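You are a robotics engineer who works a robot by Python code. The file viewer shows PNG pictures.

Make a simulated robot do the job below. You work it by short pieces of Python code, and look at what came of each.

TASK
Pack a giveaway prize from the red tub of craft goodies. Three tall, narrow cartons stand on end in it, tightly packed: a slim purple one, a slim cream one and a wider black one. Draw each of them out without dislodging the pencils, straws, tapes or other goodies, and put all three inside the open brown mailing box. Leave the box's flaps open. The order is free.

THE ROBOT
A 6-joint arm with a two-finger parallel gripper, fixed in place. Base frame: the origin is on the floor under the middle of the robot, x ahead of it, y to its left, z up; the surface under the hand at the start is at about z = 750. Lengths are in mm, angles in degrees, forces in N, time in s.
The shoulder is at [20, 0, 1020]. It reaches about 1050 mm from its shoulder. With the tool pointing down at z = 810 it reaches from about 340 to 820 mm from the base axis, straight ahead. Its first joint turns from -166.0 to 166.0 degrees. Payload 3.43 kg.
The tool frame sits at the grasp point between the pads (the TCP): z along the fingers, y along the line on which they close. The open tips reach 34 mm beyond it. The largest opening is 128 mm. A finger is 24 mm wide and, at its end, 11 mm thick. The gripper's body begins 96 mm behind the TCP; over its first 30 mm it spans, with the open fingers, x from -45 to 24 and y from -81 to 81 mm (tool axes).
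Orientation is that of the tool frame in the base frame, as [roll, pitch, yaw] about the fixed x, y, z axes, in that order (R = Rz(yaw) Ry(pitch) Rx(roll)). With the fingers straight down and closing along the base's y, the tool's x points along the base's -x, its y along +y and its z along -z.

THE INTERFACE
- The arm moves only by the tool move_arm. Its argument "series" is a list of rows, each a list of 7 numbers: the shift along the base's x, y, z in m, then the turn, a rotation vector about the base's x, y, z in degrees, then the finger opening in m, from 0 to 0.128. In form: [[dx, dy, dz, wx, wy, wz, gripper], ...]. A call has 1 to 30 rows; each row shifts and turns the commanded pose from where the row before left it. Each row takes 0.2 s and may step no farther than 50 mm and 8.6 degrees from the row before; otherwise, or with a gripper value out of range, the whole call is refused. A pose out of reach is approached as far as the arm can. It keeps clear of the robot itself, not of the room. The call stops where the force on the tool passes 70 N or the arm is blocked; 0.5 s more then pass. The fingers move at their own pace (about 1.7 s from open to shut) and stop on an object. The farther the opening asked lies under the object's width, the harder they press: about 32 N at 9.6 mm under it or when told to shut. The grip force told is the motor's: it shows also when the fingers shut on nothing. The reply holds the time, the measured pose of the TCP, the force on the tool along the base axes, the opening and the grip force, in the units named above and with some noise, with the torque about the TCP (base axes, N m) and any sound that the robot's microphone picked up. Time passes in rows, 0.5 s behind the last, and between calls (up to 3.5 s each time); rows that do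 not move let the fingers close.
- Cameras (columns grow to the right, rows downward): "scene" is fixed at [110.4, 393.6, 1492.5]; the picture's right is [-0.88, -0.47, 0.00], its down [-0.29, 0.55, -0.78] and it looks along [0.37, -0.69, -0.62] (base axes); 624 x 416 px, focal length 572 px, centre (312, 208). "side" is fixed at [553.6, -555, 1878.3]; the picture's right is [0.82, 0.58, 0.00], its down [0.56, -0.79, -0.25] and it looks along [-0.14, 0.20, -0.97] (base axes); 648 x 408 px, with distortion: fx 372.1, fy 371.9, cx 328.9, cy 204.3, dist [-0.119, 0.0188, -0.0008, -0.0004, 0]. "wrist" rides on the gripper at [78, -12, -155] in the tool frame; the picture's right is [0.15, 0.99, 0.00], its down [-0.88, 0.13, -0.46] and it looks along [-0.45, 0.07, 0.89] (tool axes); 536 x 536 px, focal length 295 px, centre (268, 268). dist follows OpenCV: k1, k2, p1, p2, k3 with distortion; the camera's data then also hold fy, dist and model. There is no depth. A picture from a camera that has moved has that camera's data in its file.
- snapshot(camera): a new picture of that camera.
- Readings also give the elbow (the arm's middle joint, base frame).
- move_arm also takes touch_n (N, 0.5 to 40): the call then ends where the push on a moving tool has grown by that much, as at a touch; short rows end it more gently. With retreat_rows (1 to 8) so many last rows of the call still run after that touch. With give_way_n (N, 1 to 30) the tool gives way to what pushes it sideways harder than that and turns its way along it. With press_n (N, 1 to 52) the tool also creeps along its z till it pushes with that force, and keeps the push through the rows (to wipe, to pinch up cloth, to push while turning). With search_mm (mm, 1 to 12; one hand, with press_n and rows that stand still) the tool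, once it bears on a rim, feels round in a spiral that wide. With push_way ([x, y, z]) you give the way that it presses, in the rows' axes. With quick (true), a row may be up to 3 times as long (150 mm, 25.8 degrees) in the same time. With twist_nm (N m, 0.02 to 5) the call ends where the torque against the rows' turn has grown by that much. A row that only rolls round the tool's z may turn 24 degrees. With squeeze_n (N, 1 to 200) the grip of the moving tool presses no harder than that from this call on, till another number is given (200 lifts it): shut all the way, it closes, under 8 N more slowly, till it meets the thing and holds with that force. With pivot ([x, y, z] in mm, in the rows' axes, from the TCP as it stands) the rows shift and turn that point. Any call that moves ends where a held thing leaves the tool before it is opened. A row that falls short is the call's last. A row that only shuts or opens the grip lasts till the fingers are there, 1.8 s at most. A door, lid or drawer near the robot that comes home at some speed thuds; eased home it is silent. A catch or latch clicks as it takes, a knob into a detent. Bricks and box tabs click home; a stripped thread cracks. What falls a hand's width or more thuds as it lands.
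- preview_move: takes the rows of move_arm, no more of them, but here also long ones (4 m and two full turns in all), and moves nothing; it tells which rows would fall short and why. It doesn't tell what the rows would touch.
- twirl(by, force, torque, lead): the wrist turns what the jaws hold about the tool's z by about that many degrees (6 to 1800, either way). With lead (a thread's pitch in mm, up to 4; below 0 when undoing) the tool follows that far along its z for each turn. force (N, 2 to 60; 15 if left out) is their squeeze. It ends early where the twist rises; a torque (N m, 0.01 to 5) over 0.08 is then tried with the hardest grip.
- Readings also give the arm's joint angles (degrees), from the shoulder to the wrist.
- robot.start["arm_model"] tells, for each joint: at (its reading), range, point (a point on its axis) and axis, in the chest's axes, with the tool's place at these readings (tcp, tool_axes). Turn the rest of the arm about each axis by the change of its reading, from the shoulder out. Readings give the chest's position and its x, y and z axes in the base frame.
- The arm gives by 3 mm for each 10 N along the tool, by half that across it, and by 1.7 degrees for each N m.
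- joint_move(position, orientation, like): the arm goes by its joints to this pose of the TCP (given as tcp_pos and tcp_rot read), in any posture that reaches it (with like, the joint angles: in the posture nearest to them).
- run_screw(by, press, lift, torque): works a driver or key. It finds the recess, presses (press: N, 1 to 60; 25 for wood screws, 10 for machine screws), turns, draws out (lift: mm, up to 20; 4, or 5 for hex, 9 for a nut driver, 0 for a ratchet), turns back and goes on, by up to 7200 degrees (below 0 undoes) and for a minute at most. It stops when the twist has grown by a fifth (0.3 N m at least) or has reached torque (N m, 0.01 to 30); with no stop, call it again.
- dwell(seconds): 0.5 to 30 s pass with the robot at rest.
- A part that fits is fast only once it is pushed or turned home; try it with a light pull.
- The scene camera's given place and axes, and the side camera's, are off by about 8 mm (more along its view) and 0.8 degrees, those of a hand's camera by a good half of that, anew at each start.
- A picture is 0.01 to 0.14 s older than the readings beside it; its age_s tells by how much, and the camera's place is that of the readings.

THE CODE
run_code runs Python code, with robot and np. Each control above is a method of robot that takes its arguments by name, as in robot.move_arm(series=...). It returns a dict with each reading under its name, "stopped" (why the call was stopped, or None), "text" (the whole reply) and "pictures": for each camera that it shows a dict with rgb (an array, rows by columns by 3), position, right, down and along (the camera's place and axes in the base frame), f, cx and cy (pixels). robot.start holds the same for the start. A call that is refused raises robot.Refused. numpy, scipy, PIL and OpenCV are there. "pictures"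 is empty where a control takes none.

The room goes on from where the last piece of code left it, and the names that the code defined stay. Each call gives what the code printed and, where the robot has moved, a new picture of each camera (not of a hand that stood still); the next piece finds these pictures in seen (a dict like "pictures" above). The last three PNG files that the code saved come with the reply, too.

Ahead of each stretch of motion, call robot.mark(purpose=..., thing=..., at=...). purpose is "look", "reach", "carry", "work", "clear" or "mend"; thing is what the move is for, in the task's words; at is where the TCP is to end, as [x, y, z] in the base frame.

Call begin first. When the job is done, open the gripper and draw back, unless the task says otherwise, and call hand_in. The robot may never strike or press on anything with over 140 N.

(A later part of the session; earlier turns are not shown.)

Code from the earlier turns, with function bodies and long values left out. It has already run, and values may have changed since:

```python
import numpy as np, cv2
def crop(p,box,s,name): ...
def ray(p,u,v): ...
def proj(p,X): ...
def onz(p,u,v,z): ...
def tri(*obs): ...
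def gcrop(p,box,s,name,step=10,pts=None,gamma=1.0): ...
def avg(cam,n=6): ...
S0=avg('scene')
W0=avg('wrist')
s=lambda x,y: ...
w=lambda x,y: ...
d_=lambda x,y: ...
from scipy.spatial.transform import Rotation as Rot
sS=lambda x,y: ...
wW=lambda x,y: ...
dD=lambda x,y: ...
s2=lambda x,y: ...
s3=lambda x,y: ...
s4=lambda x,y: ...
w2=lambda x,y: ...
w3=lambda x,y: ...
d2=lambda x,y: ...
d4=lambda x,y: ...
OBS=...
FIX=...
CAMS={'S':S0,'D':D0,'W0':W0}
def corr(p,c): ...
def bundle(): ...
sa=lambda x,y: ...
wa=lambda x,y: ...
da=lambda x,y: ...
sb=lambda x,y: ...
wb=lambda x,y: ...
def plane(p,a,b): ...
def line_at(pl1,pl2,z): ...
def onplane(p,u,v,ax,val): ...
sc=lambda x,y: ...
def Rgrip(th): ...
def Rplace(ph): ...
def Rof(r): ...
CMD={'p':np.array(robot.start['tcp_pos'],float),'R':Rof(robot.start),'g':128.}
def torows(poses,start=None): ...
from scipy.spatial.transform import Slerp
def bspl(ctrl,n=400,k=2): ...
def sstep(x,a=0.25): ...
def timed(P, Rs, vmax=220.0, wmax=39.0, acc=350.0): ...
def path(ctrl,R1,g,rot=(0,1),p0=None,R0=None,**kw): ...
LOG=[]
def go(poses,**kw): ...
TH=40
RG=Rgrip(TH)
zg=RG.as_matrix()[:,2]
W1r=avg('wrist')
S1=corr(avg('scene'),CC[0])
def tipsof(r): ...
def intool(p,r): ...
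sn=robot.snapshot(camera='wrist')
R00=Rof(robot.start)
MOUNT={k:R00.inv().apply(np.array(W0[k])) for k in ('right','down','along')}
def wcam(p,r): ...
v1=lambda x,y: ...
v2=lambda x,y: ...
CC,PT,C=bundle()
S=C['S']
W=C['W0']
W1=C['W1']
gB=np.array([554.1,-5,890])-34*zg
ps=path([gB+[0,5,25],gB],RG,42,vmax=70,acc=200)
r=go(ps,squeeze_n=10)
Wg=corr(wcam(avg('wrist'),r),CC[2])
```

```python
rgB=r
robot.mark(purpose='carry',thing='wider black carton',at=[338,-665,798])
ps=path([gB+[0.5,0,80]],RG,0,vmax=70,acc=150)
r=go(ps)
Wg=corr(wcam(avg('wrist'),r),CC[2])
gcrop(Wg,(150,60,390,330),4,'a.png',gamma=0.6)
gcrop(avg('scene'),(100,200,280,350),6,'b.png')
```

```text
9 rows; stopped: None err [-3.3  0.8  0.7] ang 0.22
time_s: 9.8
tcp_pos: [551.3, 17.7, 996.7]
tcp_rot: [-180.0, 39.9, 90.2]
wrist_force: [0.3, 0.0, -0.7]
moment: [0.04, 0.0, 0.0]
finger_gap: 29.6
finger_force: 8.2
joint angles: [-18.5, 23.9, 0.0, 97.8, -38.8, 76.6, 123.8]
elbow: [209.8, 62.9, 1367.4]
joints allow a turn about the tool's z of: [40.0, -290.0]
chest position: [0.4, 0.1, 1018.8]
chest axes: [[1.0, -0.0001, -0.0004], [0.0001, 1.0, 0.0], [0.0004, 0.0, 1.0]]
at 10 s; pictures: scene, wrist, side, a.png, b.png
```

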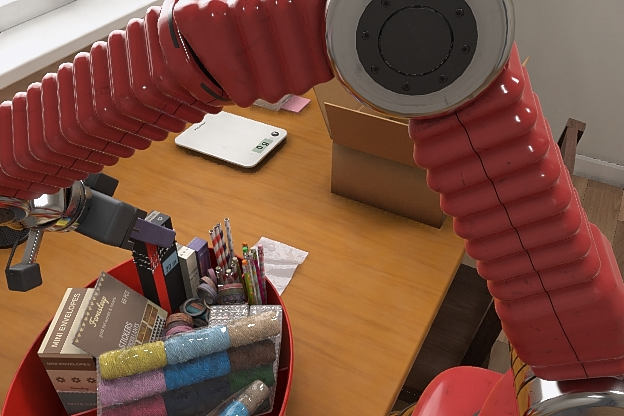

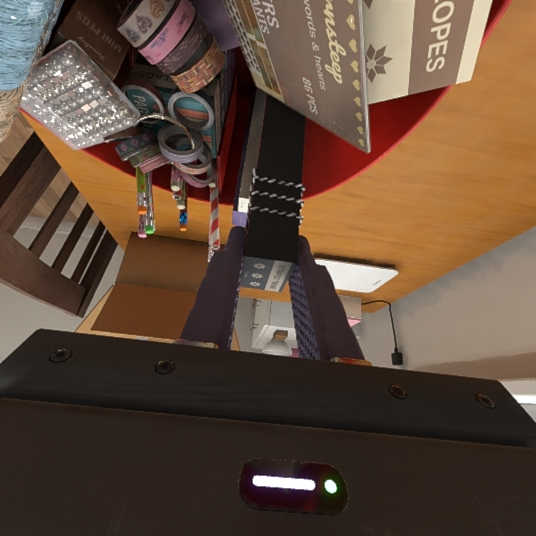

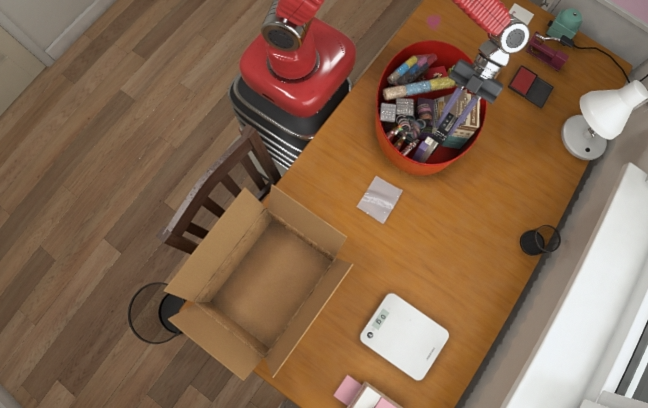

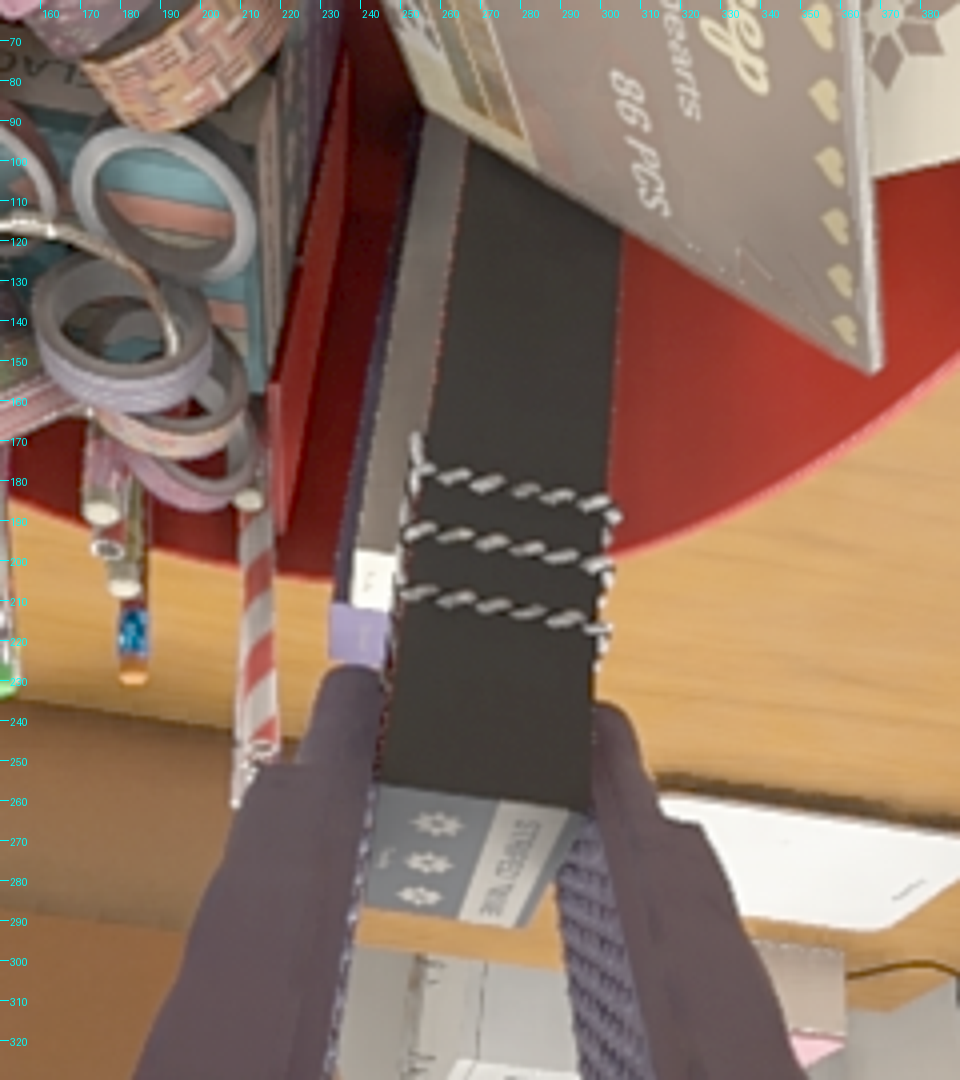

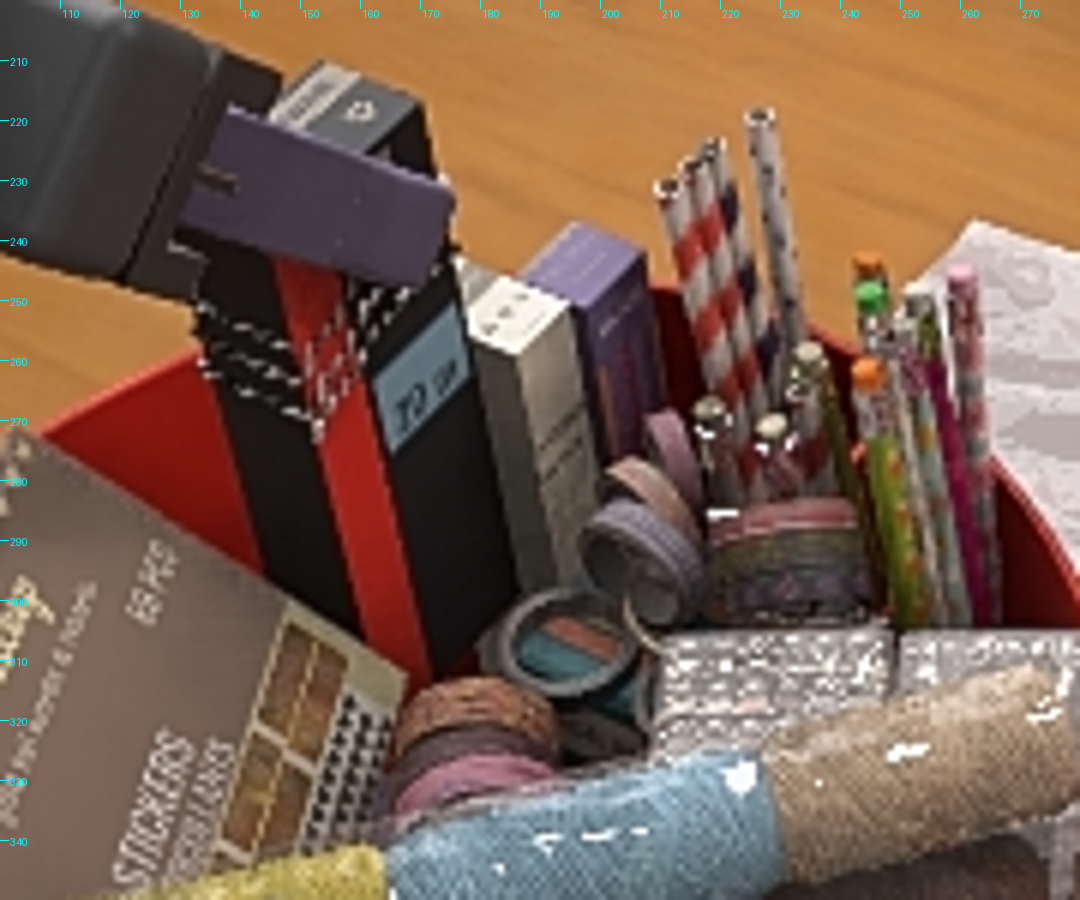

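```python
from scipy.spatial import cKDTree
def boxpts(lo,hi,st=5):
    ax=[np.linspace(a,b,max(2,int(np.ceil((b-a)/st))+1)) for a,b in zip(lo,hi)]
    G=np.stack(np.meshgrid(*ax,indexing='ij'),-1).reshape(-1,3)
    m=(np.isclose(G,lo)|np.isclose(G,hi)).any(1); return G[m]
def quad(a,b,c,d,st=3):
    a,b,c,d=map(lambda v:np.array(v,float),(a,b,c,d))
    u=np.linspace(0,1,int(np.linalg.norm(b-a)/st)+2)[:,None,None]; v=np.linspace(0,1,int(np.linalg.norm(d-a)/st)+2)[None,:,None]
    return ((1-v)*((1-u)*a+u*b)+v*((1-u)*d+u*c)).reshape(-1,3)
x0,x1,y0,y1=274,504,-763,-453
MB=np.vstack([quad([x0,y0,754],[x0,y1,754],[x0,y1,882],[x0,y0,882]),quad([x1,y0,754],[x1,y1,754],[x1,y1,882],[x1,y0,882]),
 quad([x0,y0,754],[x1,y0,754],[x1,y0,882],[x0,y0,882]),quad([x0,y1,754],[x1,y1,754],[x1,y1,882],[x0,y1,882]),
 quad([x0,y0,882],[x0,y1,882],[227,y1,990],[227,y0,990]),quad([x1,y0,882],[x1,y1,882],[552,y1,991],[552,y0,991]),
 quad([x0,y0,882],[x1,y0,882],[x1,-811,988],[x0,-811,988]),quad([x0,y1,882],[x1,y1,882],[x1,-404,988],[x0,-404,988])])
def rod(a,b,rad):
    a,b=np.array(a,float),np.array(b,float);t=np.linspace(0,1,90)[:,None,None];an=np.linspace(0,2*np.pi,16)
    return (a+(b-a)*t+rad*np.c_[np.cos(an),np.sin(an),0*an][None]).reshape(-1,3)
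STR=np.vstack([rod(PT[k],PT[k]+[-19,4.5,-87],3.8) for k in('st1','st2','st3','st4')])
OTH=np.vstack([rod(PT[k],PT[k]+[0,0,-60],4) for k in('green','pink','or1','or2')]+[quad([532,28.7,858],[598.5,62.5,942],[545,168,941],[478,135,857],2),boxpts([440,-40,860],[503,60,915]),rod([350,10,950],[510,175,950],18)])
TREES={'box':cKDTree(MB),'straws':cKDTree(STR),'other':cKDTree(OTH)}
CART={'B':([539.4,-20.5,753],[568.2,31,917.8]),'C':([529,-42.4,753],[562.8,-21.3,921]),'P':([524.3,-66.2,753],[545.2,-42.5,921])}
for k in 'CP':TREES[k]=cKDTree(boxpts(*CART[k],2))
def hand(g):
    h=g/2
    return np.vstack([boxpts([-12,h,-10],[12,h+11,34],3),boxpts([-12,-h-11,-10],[12,-h,34],3),boxpts([-12,h,-96],[12,h+17,-10],4),boxpts([-12,-h-17,-96],[12,-h,-10],4),
      boxpts([-24,-69,-165],[24,69,-96],8),boxpts([-47,-22,-180],[-24,22,-118],8),boxpts([-42,-42,-290],[42,42,-165],12),boxpts([58,-34,-185],[103,10,-145],8)])
def held(k,rg): return Rof(rg).inv().apply(boxpts(*CART[k],5)-rg['tcp_pos'])
def clear(ps,pts,names,start=None):
    p,R=(CMD['p'],CMD['R']) if start is None else start; out={n:(1e9,0) for n in names}
    for i,(q,Q,g) in enumerate(ps):
        sl=Slerp([0,1],Rot.concatenate([R,Q]))
        for f in (0.25,0.5,0.75,1):
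            X=sl(f).apply(pts)+p+(q-p)*f
            for n in names:
                d=TREES[n].query(X,distance_upper_bound=120)[0].min()
                if d<out[n][0]: out[n]=(round(float(d),1),i)
        p,R=q,Q
    return out
FLOOR=754
def laydown(k,rg,Gd,Ex,y,ph0,ph1,slide,a_end=0,n=200,floor=None,th=None):
    # Gd: the pivot's distance from the TCP along the tool z
    floor=FLOOR if floor is None else floor; th=TH if th is None else th
    G=np.array(rg['tcp_pos'])+Rof(rg).apply([0,0,Gd]); L=G[2]-CART[k][0][2]; h=G[1]-CART[k][0][1]
    f=np.linspace(0,1,n); a=np.radians((90-th-ph0)*(1-f)+a_end*f); ph=ph0+(ph1-ph0)*f
    Gx=Ex+slide*f**2-L*np.cos(a)+h*np.sin(a); Gz=floor+L*np.sin(a)+h*np.cos(a)
    Rs=Rot.concatenate([Rplace(x) for x in ph])
    return np.c_[Gx,0*f+y,Gz]-Rs.apply([0,0,Gd]),Rs
HB=held('B',rgB)
LP,LR=laydown('B',rgB,17,463,-655,15,0,8)
print(LP[0],LP[-1])
top=LP[0]+[0,0,22]
p=CMD['p']
ps=path([[p[0],p[1],1050],[p[0],p[1],1165],[480,-150,1175],[375,-400,1175],[top[0],-610,1150],[top[0],top[1],980],top],Rplace(15),0,rot=(0.135,0.75),vmax=lambda P,u:np.where(u<100,130,235))
for q,R,g in ps: print(q,(R.apply(HB)+q).min(0),(R.apply(HB)+q).max(0))
print(len(ps),clear(ps,HB,['box','straws']),clear(ps[5:],HB,['other','C','P'],start=ps[4][:2]),clear(ps,hand(30),['box','other']))
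lp=[(q,R,0) for q,R in timed(LP,LR,vmax=60,acc=150)]
print(len(lp),clear(lp,HB,['box'],start=(LP[0],LR[0])),clear(lp,hand(45),['box'],start=(LP[0],LR[0])))
print(robot.preview_move(series=torows(ps))['text'])
```

```text
[ 349.8 -655.   878.9] [ 319.6 -655.   797.4]
[ 554.6   16.9 1003. ] [542.6 -20.8 838.6] [ 571.5   31.1 1003.5]
[ 554.6   16.9 1023.5] [542.6 -20.8 859.1] [ 571.5   31.1 1024. ]
[ 554.6   16.9 1049.3] [542.6 -20.8 884.9] [ 571.5   31.1 1049.8]
[ 554.6   16.9 1075.2] [542.6 -20.8 910.7] [ 571.5   31.1 1075.6]
[ 554.6   16.9 1101.3] [542.6 -20.8 936.9] [ 571.5   31.1 1101.8]
[ 551.6   10.2 1135.8] [539.6 -27.5 971.4] [ 568.6   24.4 1136.3]
[ 536.7  -23.3 1162. ] [523.3 -61.2 996.8] [ 557.2   -5.9 1163. ]
[ 518.7  -63.4 1169.8] [ 501.9 -102.6 1002.7] [ 549.6  -37.3 1172.3]
[ 501.4 -102.3 1171.8] [ 481.2 -142.5 1003.5] [ 544.  -68. 1176.]
[ 484.4 -141.4 1173.2] [ 461.1 -181.9 1004.7] [ 539.  -100.3 1179. ]
[ 467.5 -180.6 1174.2] [ 441.7 -220.9 1006.4] [ 534.1 -134.5 1181.4]
[ 450.8 -219.8 1174.7] [ 423.  -259.4 1008.7] [ 529.2 -170.4 1183.3]
[ 434.2 -259.1 1175. ] [ 405.1 -297.3 1011.6] [ 524.  -208.3 1184.7]
[ 417.9 -298.5 1174.9] [ 388.  -334.9 1015. ] [ 518.6 -248.2 1185.6]
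[ 403.  -338.5 1174.2] [ 372.9 -372.5 1018.6] [ 513.6 -290.4 1185.6]
[ 389.7 -379.  1172.7] [ 360.1 -410.2 1022.2] [ 509.3 -335.  1184.7]
[ 378.3 -420.  1170.4] [ 349.9 -448.1 1025.6] [ 505.8 -381.8 1182.7]
[ 369.1 -461.6 1167.1] [ 342.4 -486.  1028.6] [ 503.2 -430.8 1179.4]
[ 362.6 -503.5 1162.7] [ 338.1 -524.1 1030.9] [ 501.7 -481.7 1174.9]
[ 357.4 -547.9 1153.3] [ 335.1 -565.4 1027. ] [ 499.5 -534.2 1165.1]
[ 352.9 -589.  1132.1] [ 331.1 -606.  1007. ] [ 495.6 -577.  1144. ]
[ 350.3 -619.5 1097.3] [ 328.5 -636.5  972.2] [ 493.  -607.5 1109.2]
[ 349.8 -635.4 1053.7] [ 327.9 -652.4  928.6] [ 492.4 -623.4 1065.5]
[ 349.8 -645.2 1008. ] [ 327.9 -662.1  882.9] [ 492.4 -633.1 1019.9]
[ 349.8 -651.6  962.9] [ 327.9 -668.6  837.8] [ 492.4 -639.6  974.7]
[ 349.8 -654.3  928.5] [ 327.9 -671.3  803.4] [ 492.4 -642.3  940.3]
[ 349.8 -655.   907.8] [ 327.9 -671.9  782.7] [ 492.4 -642.9  919.7]
[ 349.8 -655.   900.9] [ 327.9 -671.9  775.8] [ 492.4 -643.   912.7]
28 {'box': (11.6, 27), 'straws': (45.9, 6)} {'other': (36.5, 0), 'C': (24.6, 0), 'P': (31.8, 0)} {'box': (48.0, 27), 'other': (55.3, 0)}
10 {'box': (12.2, 0)} {'box': (12.1, 9)}
every row is in reach
at 10 s; pictures: scene, wrist, side
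```

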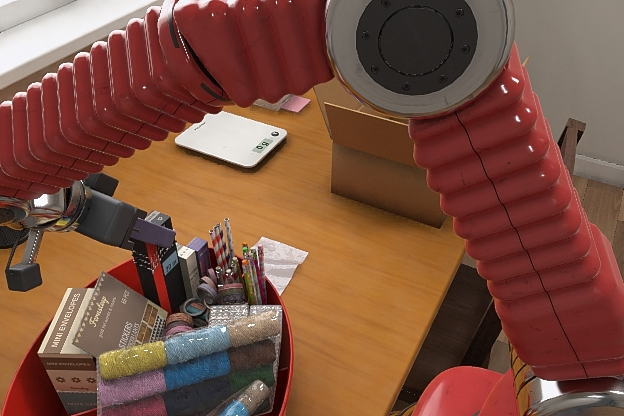

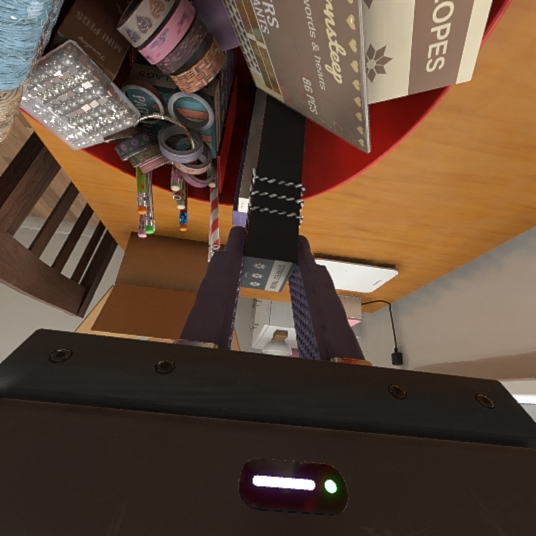

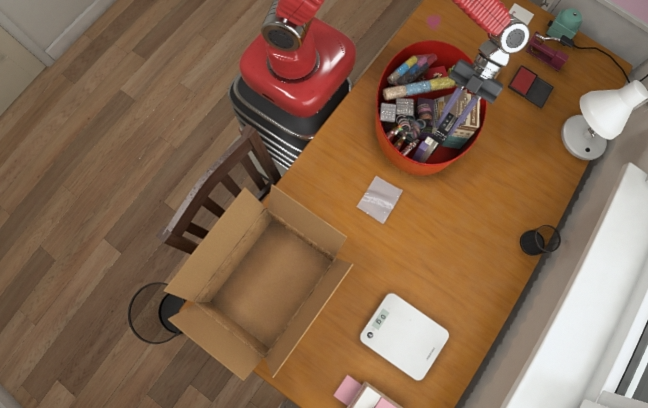

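```python
robot.mark(purpose='carry',thing='wider black carton',at=LP[-1].round().tolist())
r=go(ps,squeeze_n=16)
import itertools
def corners(k,rg): return Rof(rg).inv().apply(np.array(list(itertools.product(*zip(*CART[k]))))-rg['tcp_pos'])
BOXC=[[x,y,z] for x in(x0,x1) for y in np.linspace(y0,y1,9) for z in (754,882)]
def look(k,rg,r):
    Wc=corr(wcam(avg('wrist'),r),CC[2]);Dc=corr(avg('side'),CC[1]);Sc=corr(avg('scene'),CC[0])
    X=Rof(r).apply(corners(k,rg))+r['tcp_pos']
    gcrop(Wc,(130,0,430,330),3.2,'a.png',step=20,pts=proj(Wc,np.vstack([X,BOXC])),gamma=0.7)
    gcrop(Dc,(175,195,345,370),5.5,'b.png',step=20,pts=proj(Dc,X),gamma=0.7)
    gcrop(Sc,(60,190,320,400),4,'c.png',step=20)
    return Wc,Dc,Sc
Wc,Dc,Sc=look('B',rgB,r)
```

```text
28 rows; stopped: None err [-0.9 -0.4  2.5] ang 0.31
time_s: 15.8
tcp_pos: [348.9, -655.4, 903.4]
tcp_rot: [179.7, -14.9, 0.1]
wrist_force: [0.1, 0.0, -1.1]
moment: [0.01, 0.05, 0.01]
finger_gap: 29.3
finger_force: 14.6
joint angles: [68.1, 47.1, 0.0, 65.1, 15.5, 62.8, 105.2]
elbow: [139.6, -296.4, 1262.5]
joints allow a turn about the tool's z of: [60.0, -270.0]
chest position: [0.2, 0.0, 1018.8]
chest axes: [[1.0, 0.0, -0.0002], [0.0, 1.0, 0.0001], [0.0002, -0.0001, 1.0]]
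at 16 s; pictures: scene, wrist, side, a.png, b.png, c.png
```

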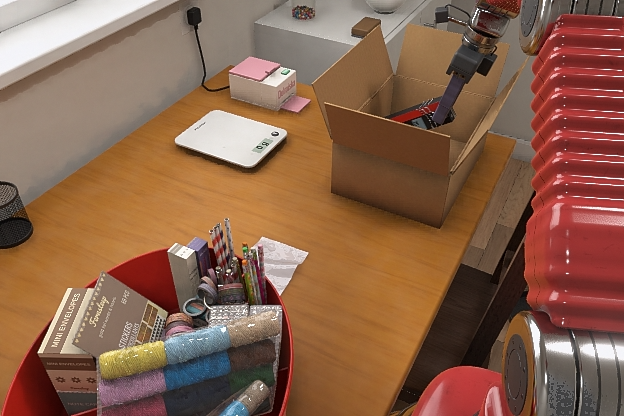

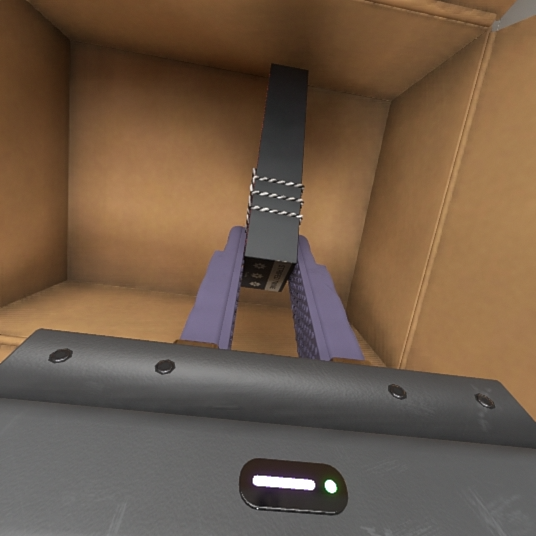

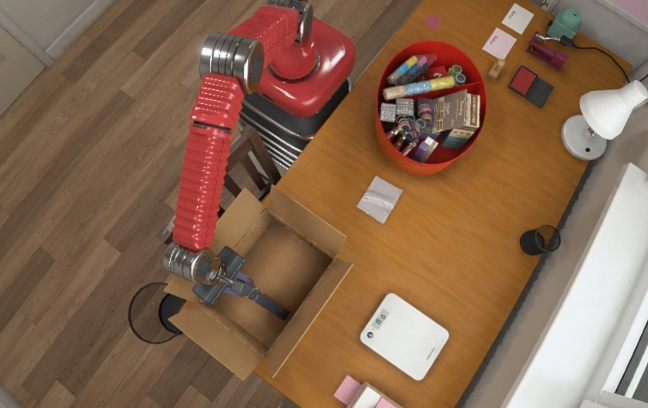

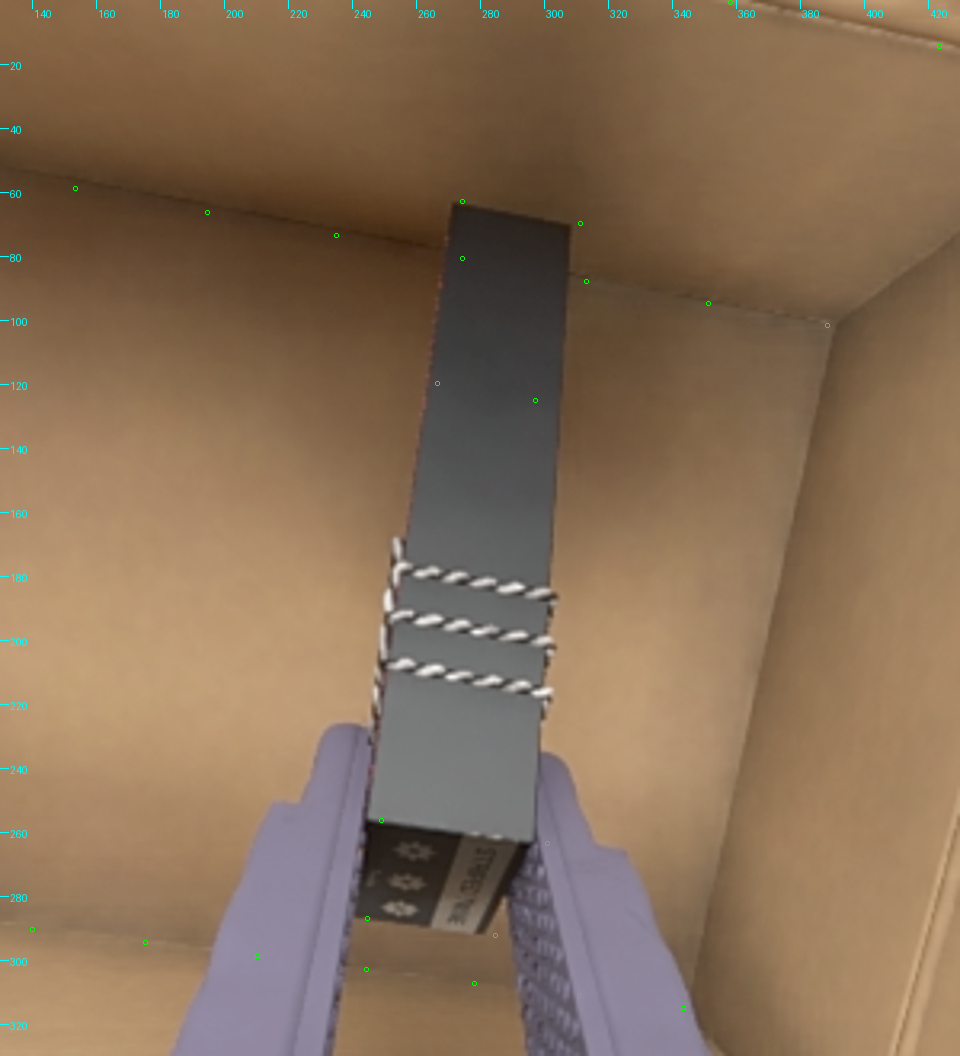

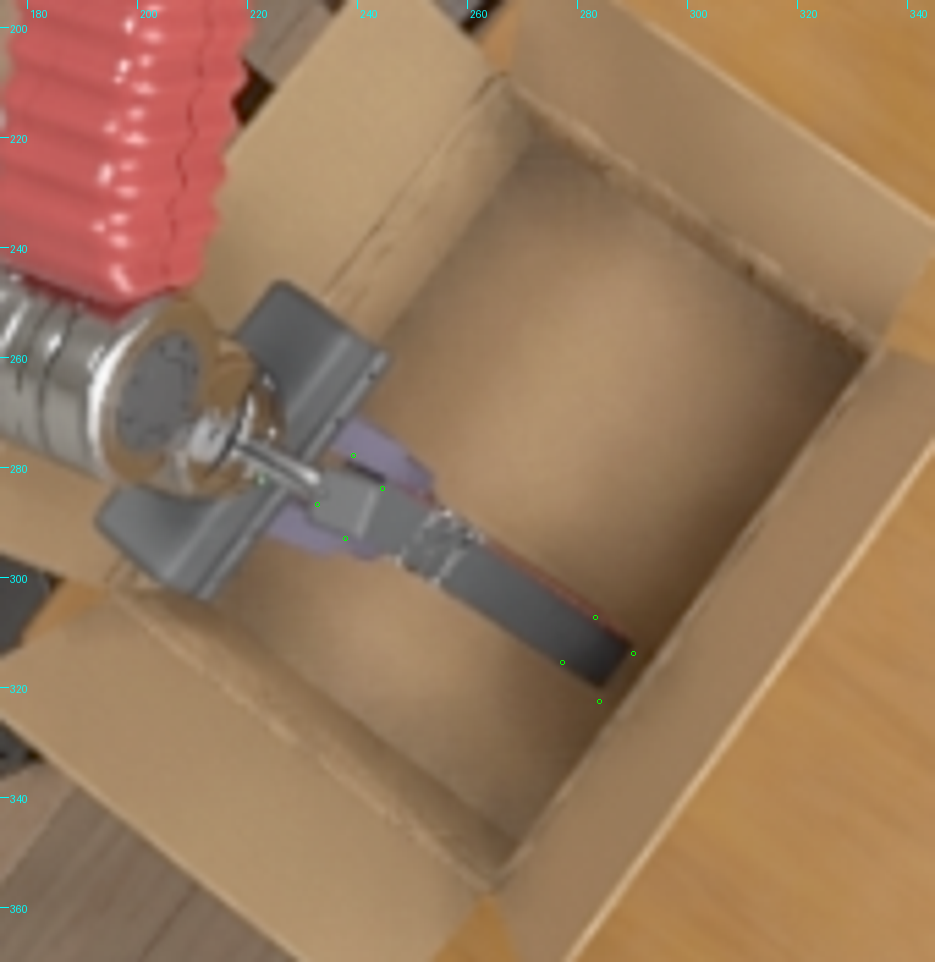

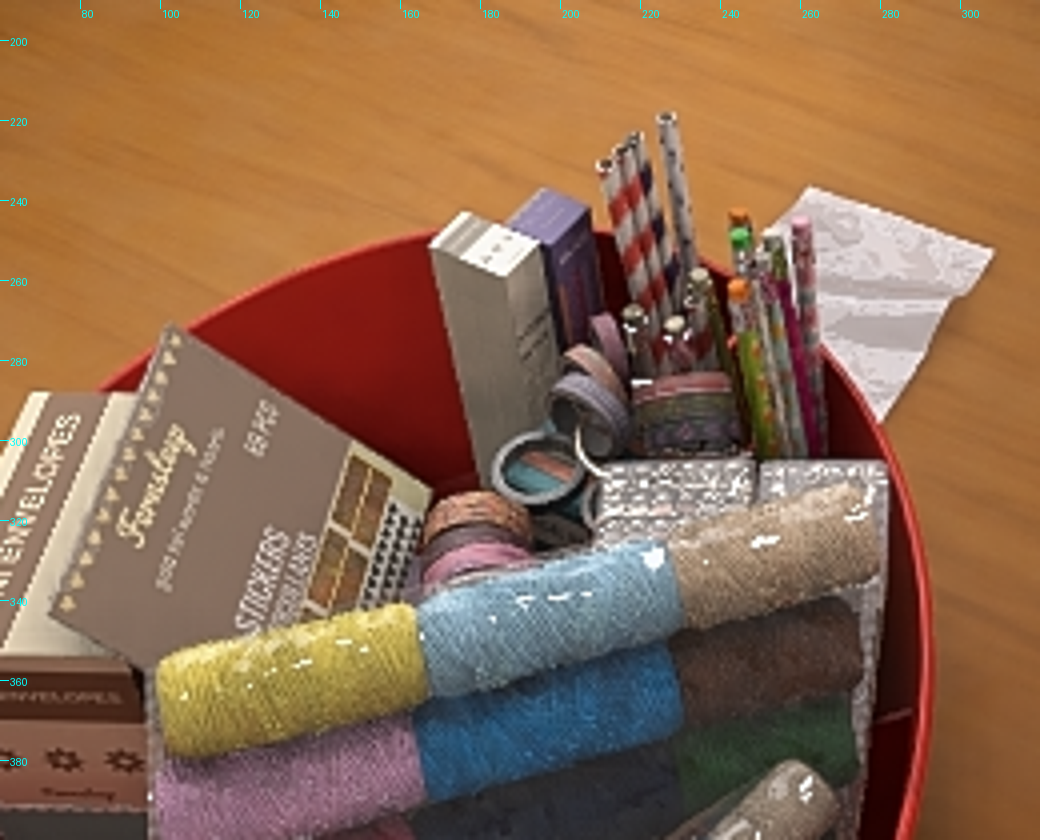

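```python
cn=np.array(list(itertools.product([-47],[-22,22],[-180,-118]))+list(itertools.product([-24,24],[-69,69],[-165,-96])))
gcrop(Sc,(420,0,540,135),7,'a.png',pts=proj(Sc,Rof(r).apply(cn)+r['tcp_pos']),gamma=0.7)
r1=LOG[0]
gcrop(corr(S1|{k:S0[k] for k in('position','right','down','along')},CC[0]),(0,180,180,330),5.5,'b.png',pts=proj(S,Rof(r1).apply(cn)+r1['tcp_pos']),gamma=0.7)
```

```text
at 16 s; pictures: a.png, b.png
```

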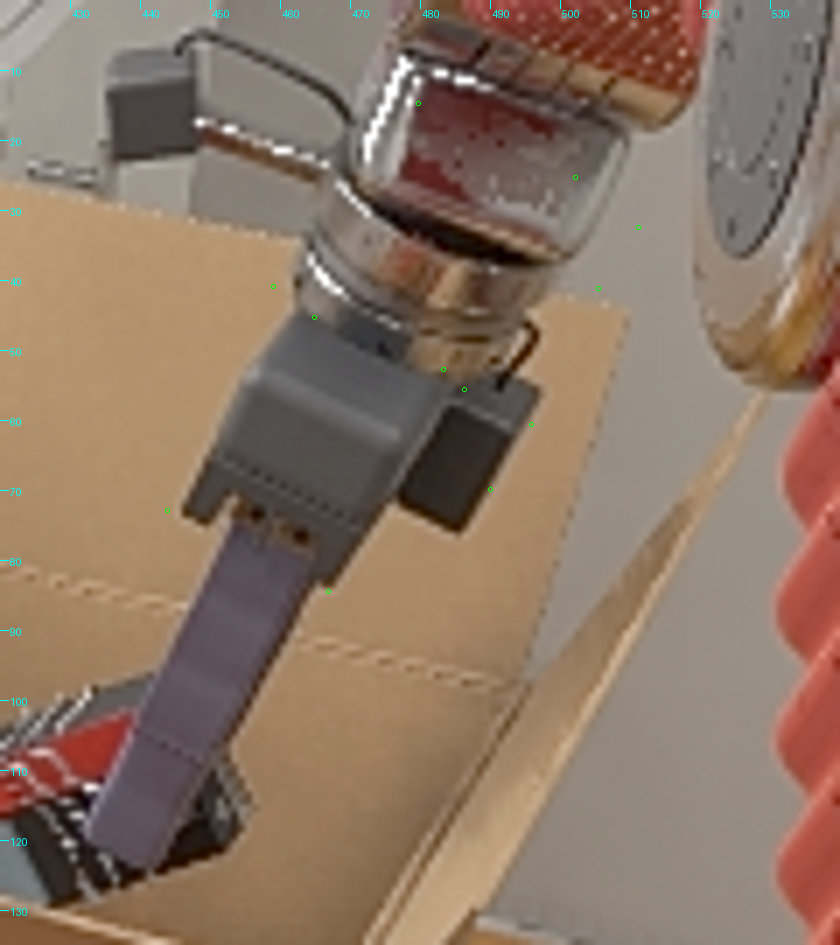

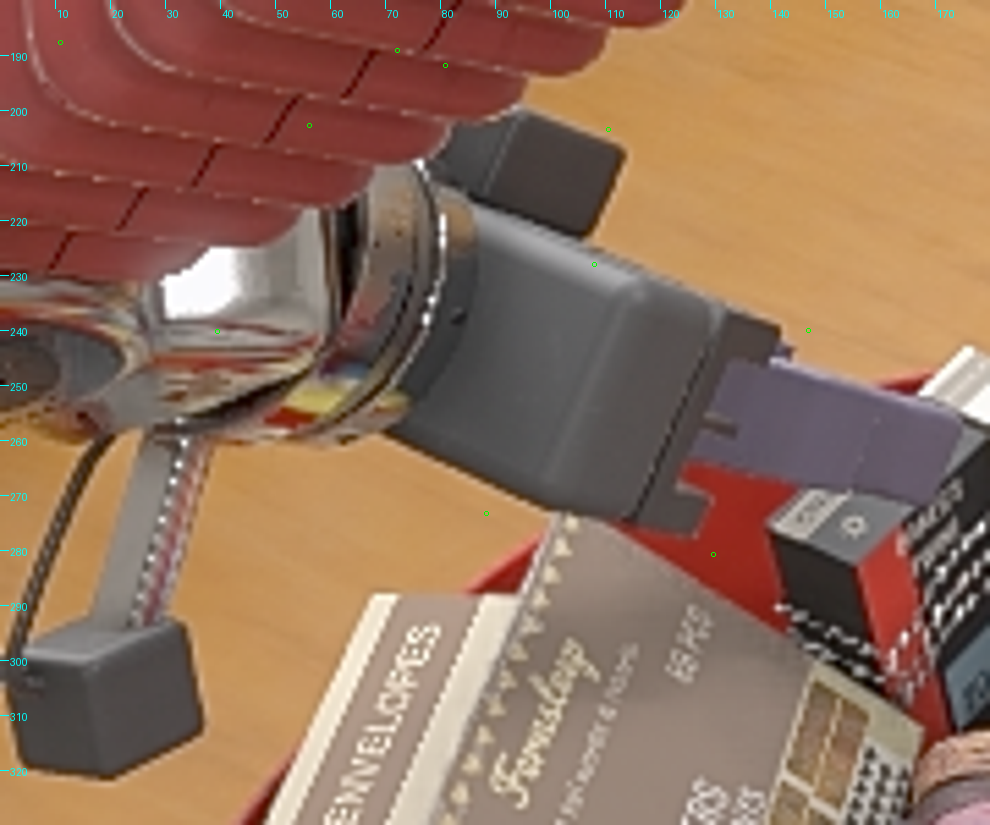

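```python
def rebase(r): CMD.update(p=np.array(r['tcp_pos'],float),R=Rof(r))
def lower(LP,LR,vmax=55):
    n=40;f=np.linspace(0,1,n)[:-1]
    P=np.vstack([CMD['p']+(LP[0]-CMD['p'])*f[:,None],LP])
    Rs=Rot.concatenate([Slerp([0,1],Rot.concatenate([CMD['R'],LR[0]]))(f),LR])
    return [(q,R,0) for q,R in timed(P,Rs,vmax=vmax,acc=100)]
rebase(r)
LP,LR=laydown('B',rgB,17,466,-655,15,0,9,a_end=0.4)
ps=lower(LP,LR,45)
print(ps[-1][0],clear(ps,hand(45),['box']))
robot.mark(purpose='carry',thing='wider black carton',at=LP[-1].round().tolist())
r=go(ps,squeeze_n=8)
Wc,Dc,Sc=look('B',rgB,r)
gcrop(Sc,(300,10,540,240),4,'c.png',step=20)
```

```text
[ 323.8 -655.   798.5] {'box': (16.3, 13)}
15 rows; stopped: None err [-0.1 -1.7 -2.7] ang 0.81
time_s: 19.3
tcp_pos: [323.7, -656.7, 795.8]
tcp_rot: [-179.6, -0.7, -0.1]
wrist_force: [-0.8, 0.4, 1.4]
moment: [-0.04, -0.24, -0.07]
finger_gap: 29.6
finger_force: 9.9
joint angles: [65.4, 56.0, 0.0, 63.2, 0.9, 61.0, 114.2]
elbow: [165.5, -322.1, 1209.7]
joints allow a turn about the tool's z of: [50.0, -280.0]
chest position: [0.3, 0.0, 1018.8]
chest axes: [[1.0, 0.0, -0.0002], [0.0, 1.0, 0.0], [0.0002, 0.0, 1.0]]
at 19 s; pictures: scene, wrist, side, a.png, b.png, c.png
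```

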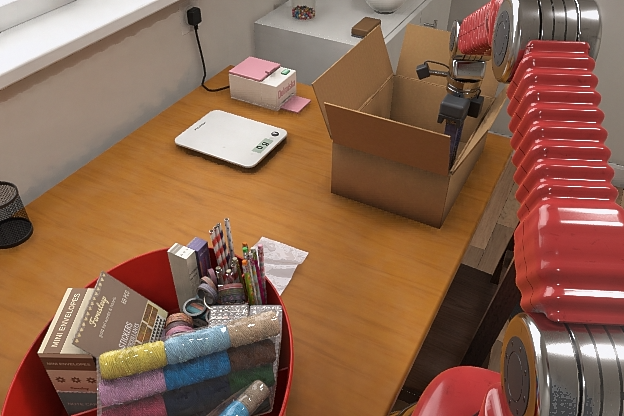

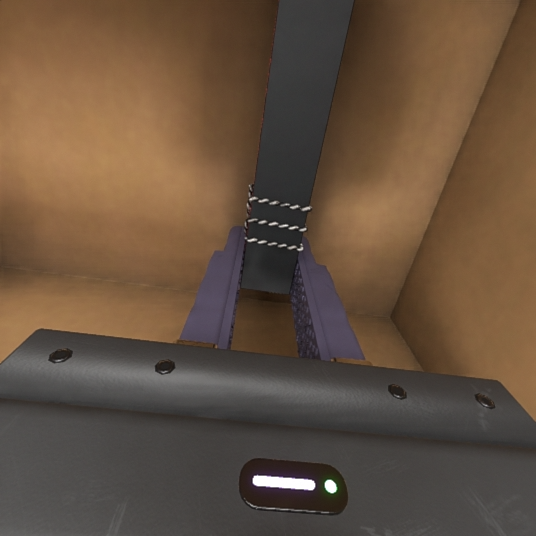

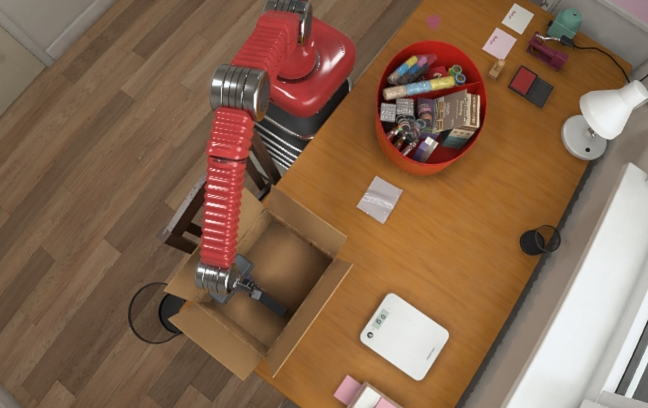

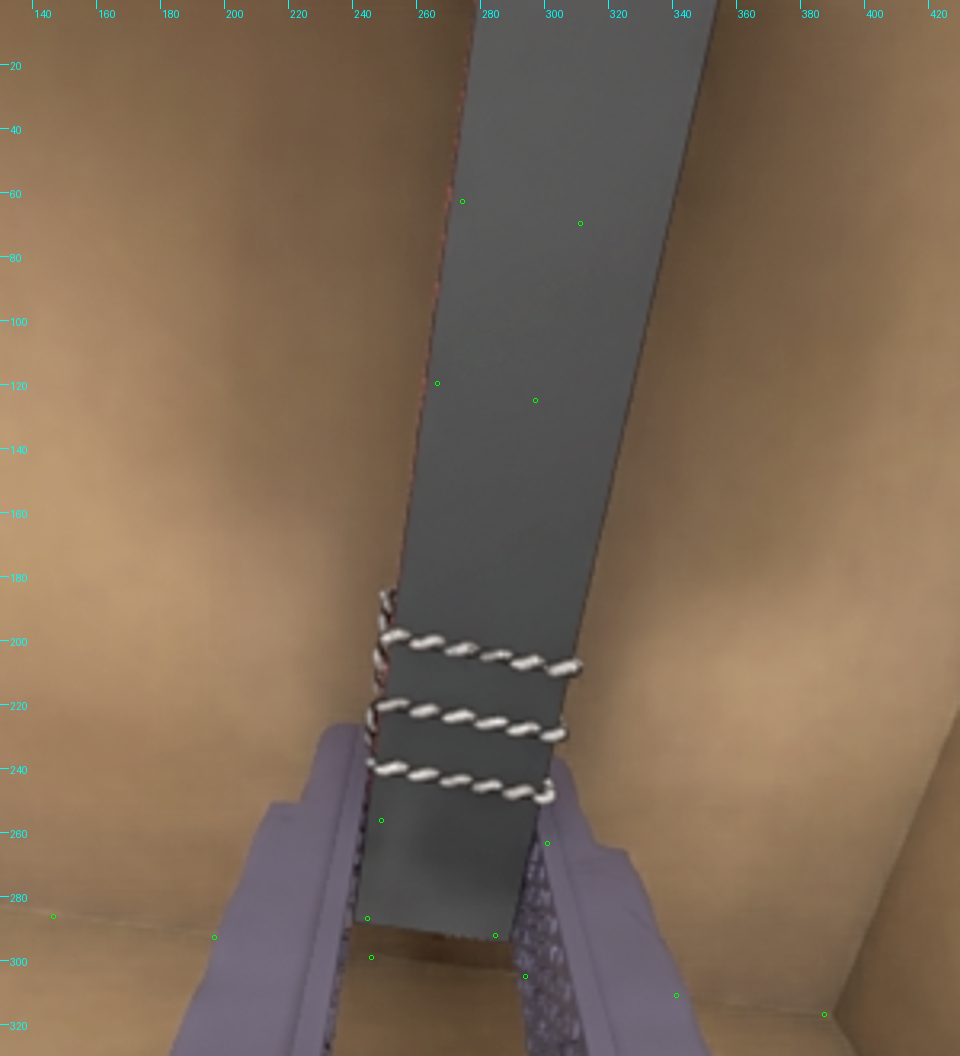

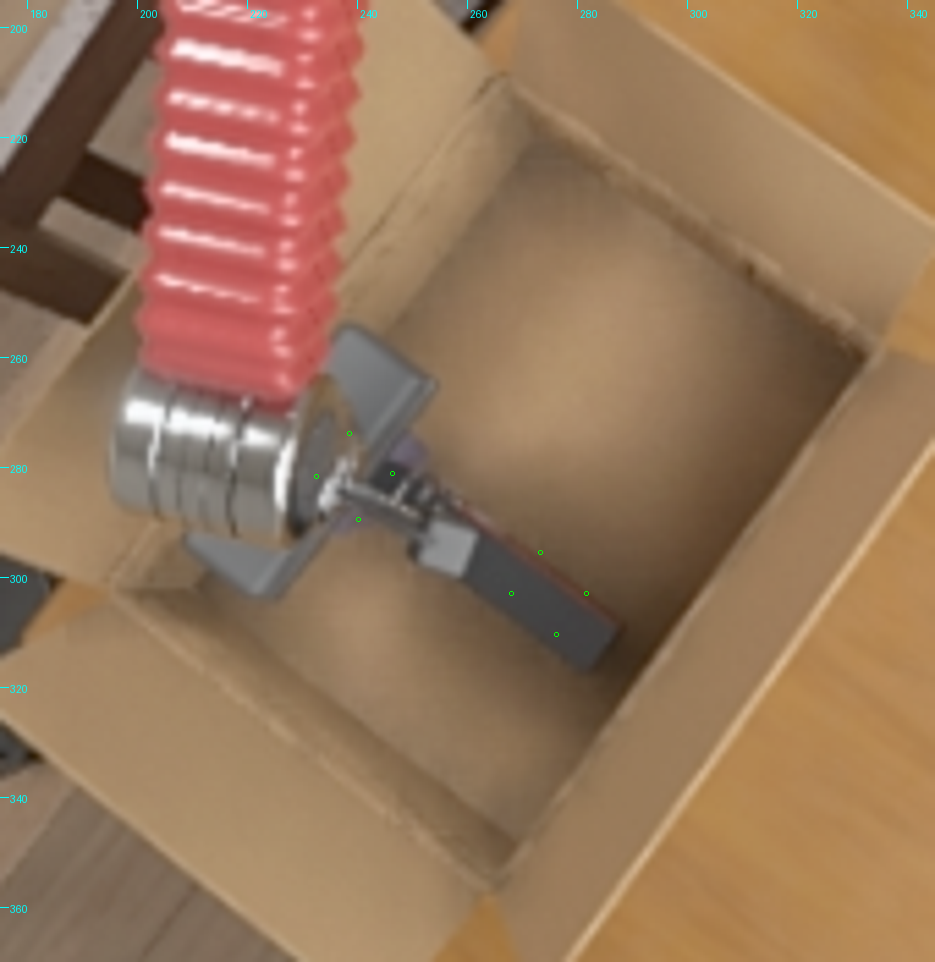

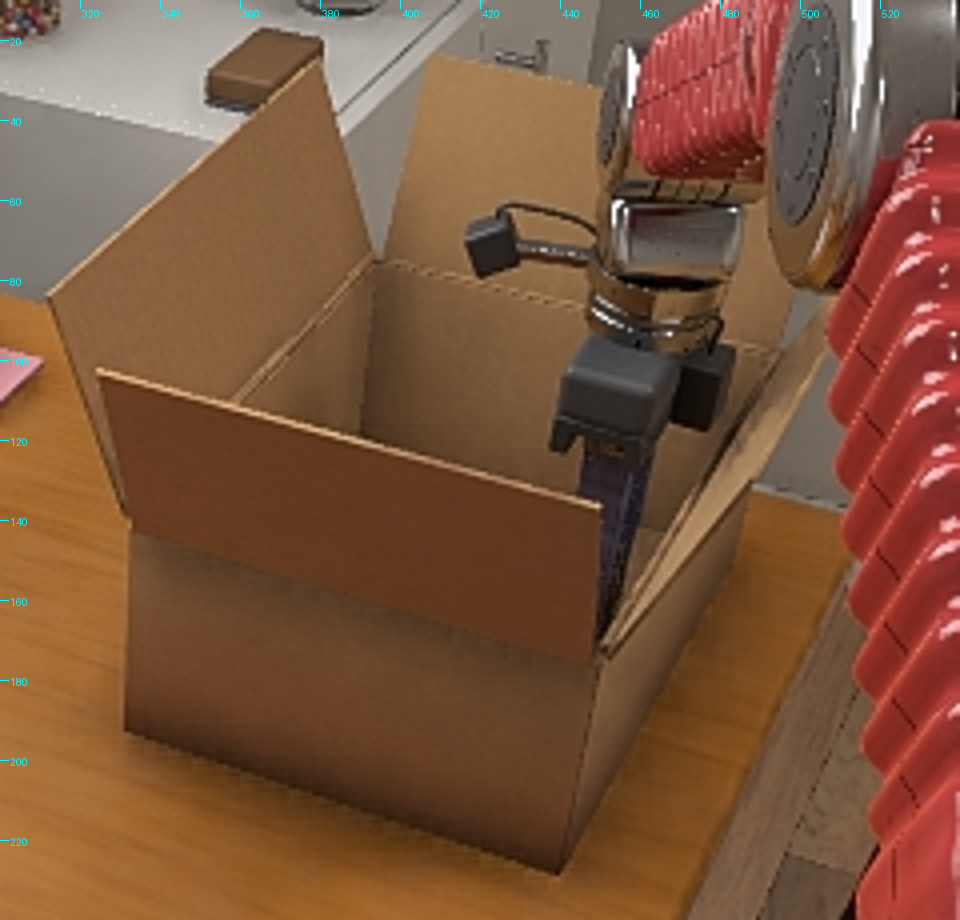

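```python
wv=lambda x,y:(130+x/3.2,y/3.2)
for z in (800,805,810):
    a,b=onz(Wc,*wv(357,921),z),onz(Wc,*wv(511,941),z); c,d=onz(Wc,*wv(477,2),z),onz(Wc,*wv(717,2),z)
    print(z,a,b,round(a[1]-b[1],1),c,d,round(c[1]-d[1],1))
gC=np.array([546,-30.5,896])-34*zg
preC=gC+[0,22,50]
p=CMD['p']=np.array(r['tcp_pos']);CMD['R']=Rof(r)
psC=path([[p[0],p[1],850],[p[0]+5,p[1]+10,960],[360,-540,1085],[450,-300,1095],[540,-20,1085],preC],RG,46,rot=(0.2,0.96),vmax=235)
for q,R,g in psC: print(q,(R.apply(hand(46))+q).min(0)[2].round())
print(len(psC),clear(psC,hand(46),['box','straws','other','C','P']))
print(clear([(gC,RG,46)],hand(46),['straws','other','C','P'],start=(preC,RG)))
```

```text
800 [ 310.8 -642.8  800. ] [ 310.8 -671.9  800. ] 29.1 [ 444.1 -643.3  800. ] [ 448.5 -672.7  800. ] 29.5
805 [ 313.8 -642.9  805. ] [ 313.7 -671.1  805. ] 28.2 [ 442.6 -643.3  805. ] [ 446.9 -671.8  805. ] 28.5
810 [ 316.7 -643.   810. ] [ 316.7 -670.2  810. ] 27.2 [ 441.2 -643.4  810. ] [ 445.3 -670.9  810. ] 27.5
[ 323.7 -656.7  802.6] 768.0
[ 323.9 -656.4  823. ] 789.0
[ 324.5 -655.1  856.9] 823.0
[ 326.1 -652.   902. ] 868.0
[ 329.8 -641.4  946.7] 912.0
[ 336.4 -620.   987.2] 953.0
[ 344.6 -592.6 1023.4] 989.0
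[ 355.3 -558.6 1052.7] 1017.0
[ 368.9 -519.  1072.3] 1035.0
[ 384.  -476.8 1083.7] 1045.0
[ 399.9 -433.7 1089.2] 1050.0
[ 416.  -390.3 1091.1] 1051.0
[ 431.8 -346.8 1092.1] 1052.0
[ 447.2 -303.1 1092.5] 1052.0
[ 462.2 -259.3 1092.3] 1052.0
[ 476.9 -215.4 1091.6] 1052.0
[ 491.3 -171.4 1090.4] 1051.0
[ 505.4 -127.5 1087.2] 1049.0
[ 518.8  -84.4 1076.9] 1041.0
[ 530.8  -44.7 1056.7] 1022.0
[ 539.7  -13.3 1026.3] 992.0
[544.    3.9 997.4] 964.0
[545.6  11.3 978.5] 945.0
[546.   13.4 972. ] 938.0
24 {'box': (14.2, 0), 'straws': (43.6, 22), 'other': (25.0, 23), 'C': (28.0, 23), 'P': (41.0, 23)}
{'straws': (21.2, 0), 'other': (7.9, 0), 'C': (6.0, 0), 'P': (3.2, 0)}
at 19 s; pictures: none, as the robot has not moved
```

```python
robot.mark(purpose='clear',thing='wider black carton',at=CMD['p'].round().tolist())
r=go([(CMD['p'],CMD['R'],46)])
assert r['finger_gap']>42
robot.mark(purpose='reach',thing='slim cream carton',at=gC.round().tolist())
r=go(psC)
def wcorn(k): return np.array(list(itertools.product(*zip(*CART[k]))))
W2=corr(wcam(avg('wrist'),r),CC[2])
gcrop(W2,(190,110,330,280),6.5,'a.png',pts=proj(W2,np.vstack([wcorn('C'),wcorn('P'),[PT['st1']]])),gamma=0.7)
gcrop(avg('side'),(155,175,365,390),4.5,'b.png',step=20)
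```

```text
1 rows; stopped: None err [-0.2  1.6  0. ] ang 0.52
time_s: 20.3
tcp_pos: [323.5, -655.1, 795.8]
tcp_rot: [-179.7, -0.2, 0.0]
wrist_force: [0.7, 0.4, -0.4]
mean force: [-0.16, -0.28, 0.23]
moment: [0.02, 0.02, 0.03]
finger_gap: 45.6
finger_force: 0.1
joint angles: [65.2, 55.8, 0.0, 63.5, 0.3, 60.8, 114.7]
elbow: [167.8, -321.2, 1212.6]
joints allow a turn about the tool's z of: [50.0, -280.0]
chest position: [0.2, 0.0, 1018.8]
chest axes: [[1.0, 0.0, -0.0002], [0.0, 1.0, 0.0001], [0.0002, -0.0001, 1.0]]
24 rows; stopped: None err [0.  0.7 0.2] ang 0.61
time_s: 25.6
tcp_pos: [546.0, 14.1, 972.2]
tcp_rot: [-179.9, 40.6, 90.1]
wrist_force: [-0.5, 0.1, 0.2]
moment: [0.0, 0.02, 0.02]
finger_gap: 45.6
finger_force: 0.1
joint angles: [-18.7, 25.1, 0.0, 100.1, -39.7, 74.6, 126.6]
elbow: [216.0, 68.2, 1366.9]
joints allow a turn about the tool's z of: [40.0, -290.0]
chest position: [0.4, 0.1, 1018.8]
chest axes: [[1.0, 0.0, -0.0004], [0.0, 1.0, 0.0], [0.0004, 0.0, 1.0]]
at 26 s; pictures: scene, wrist, side, a.png, b.png
```

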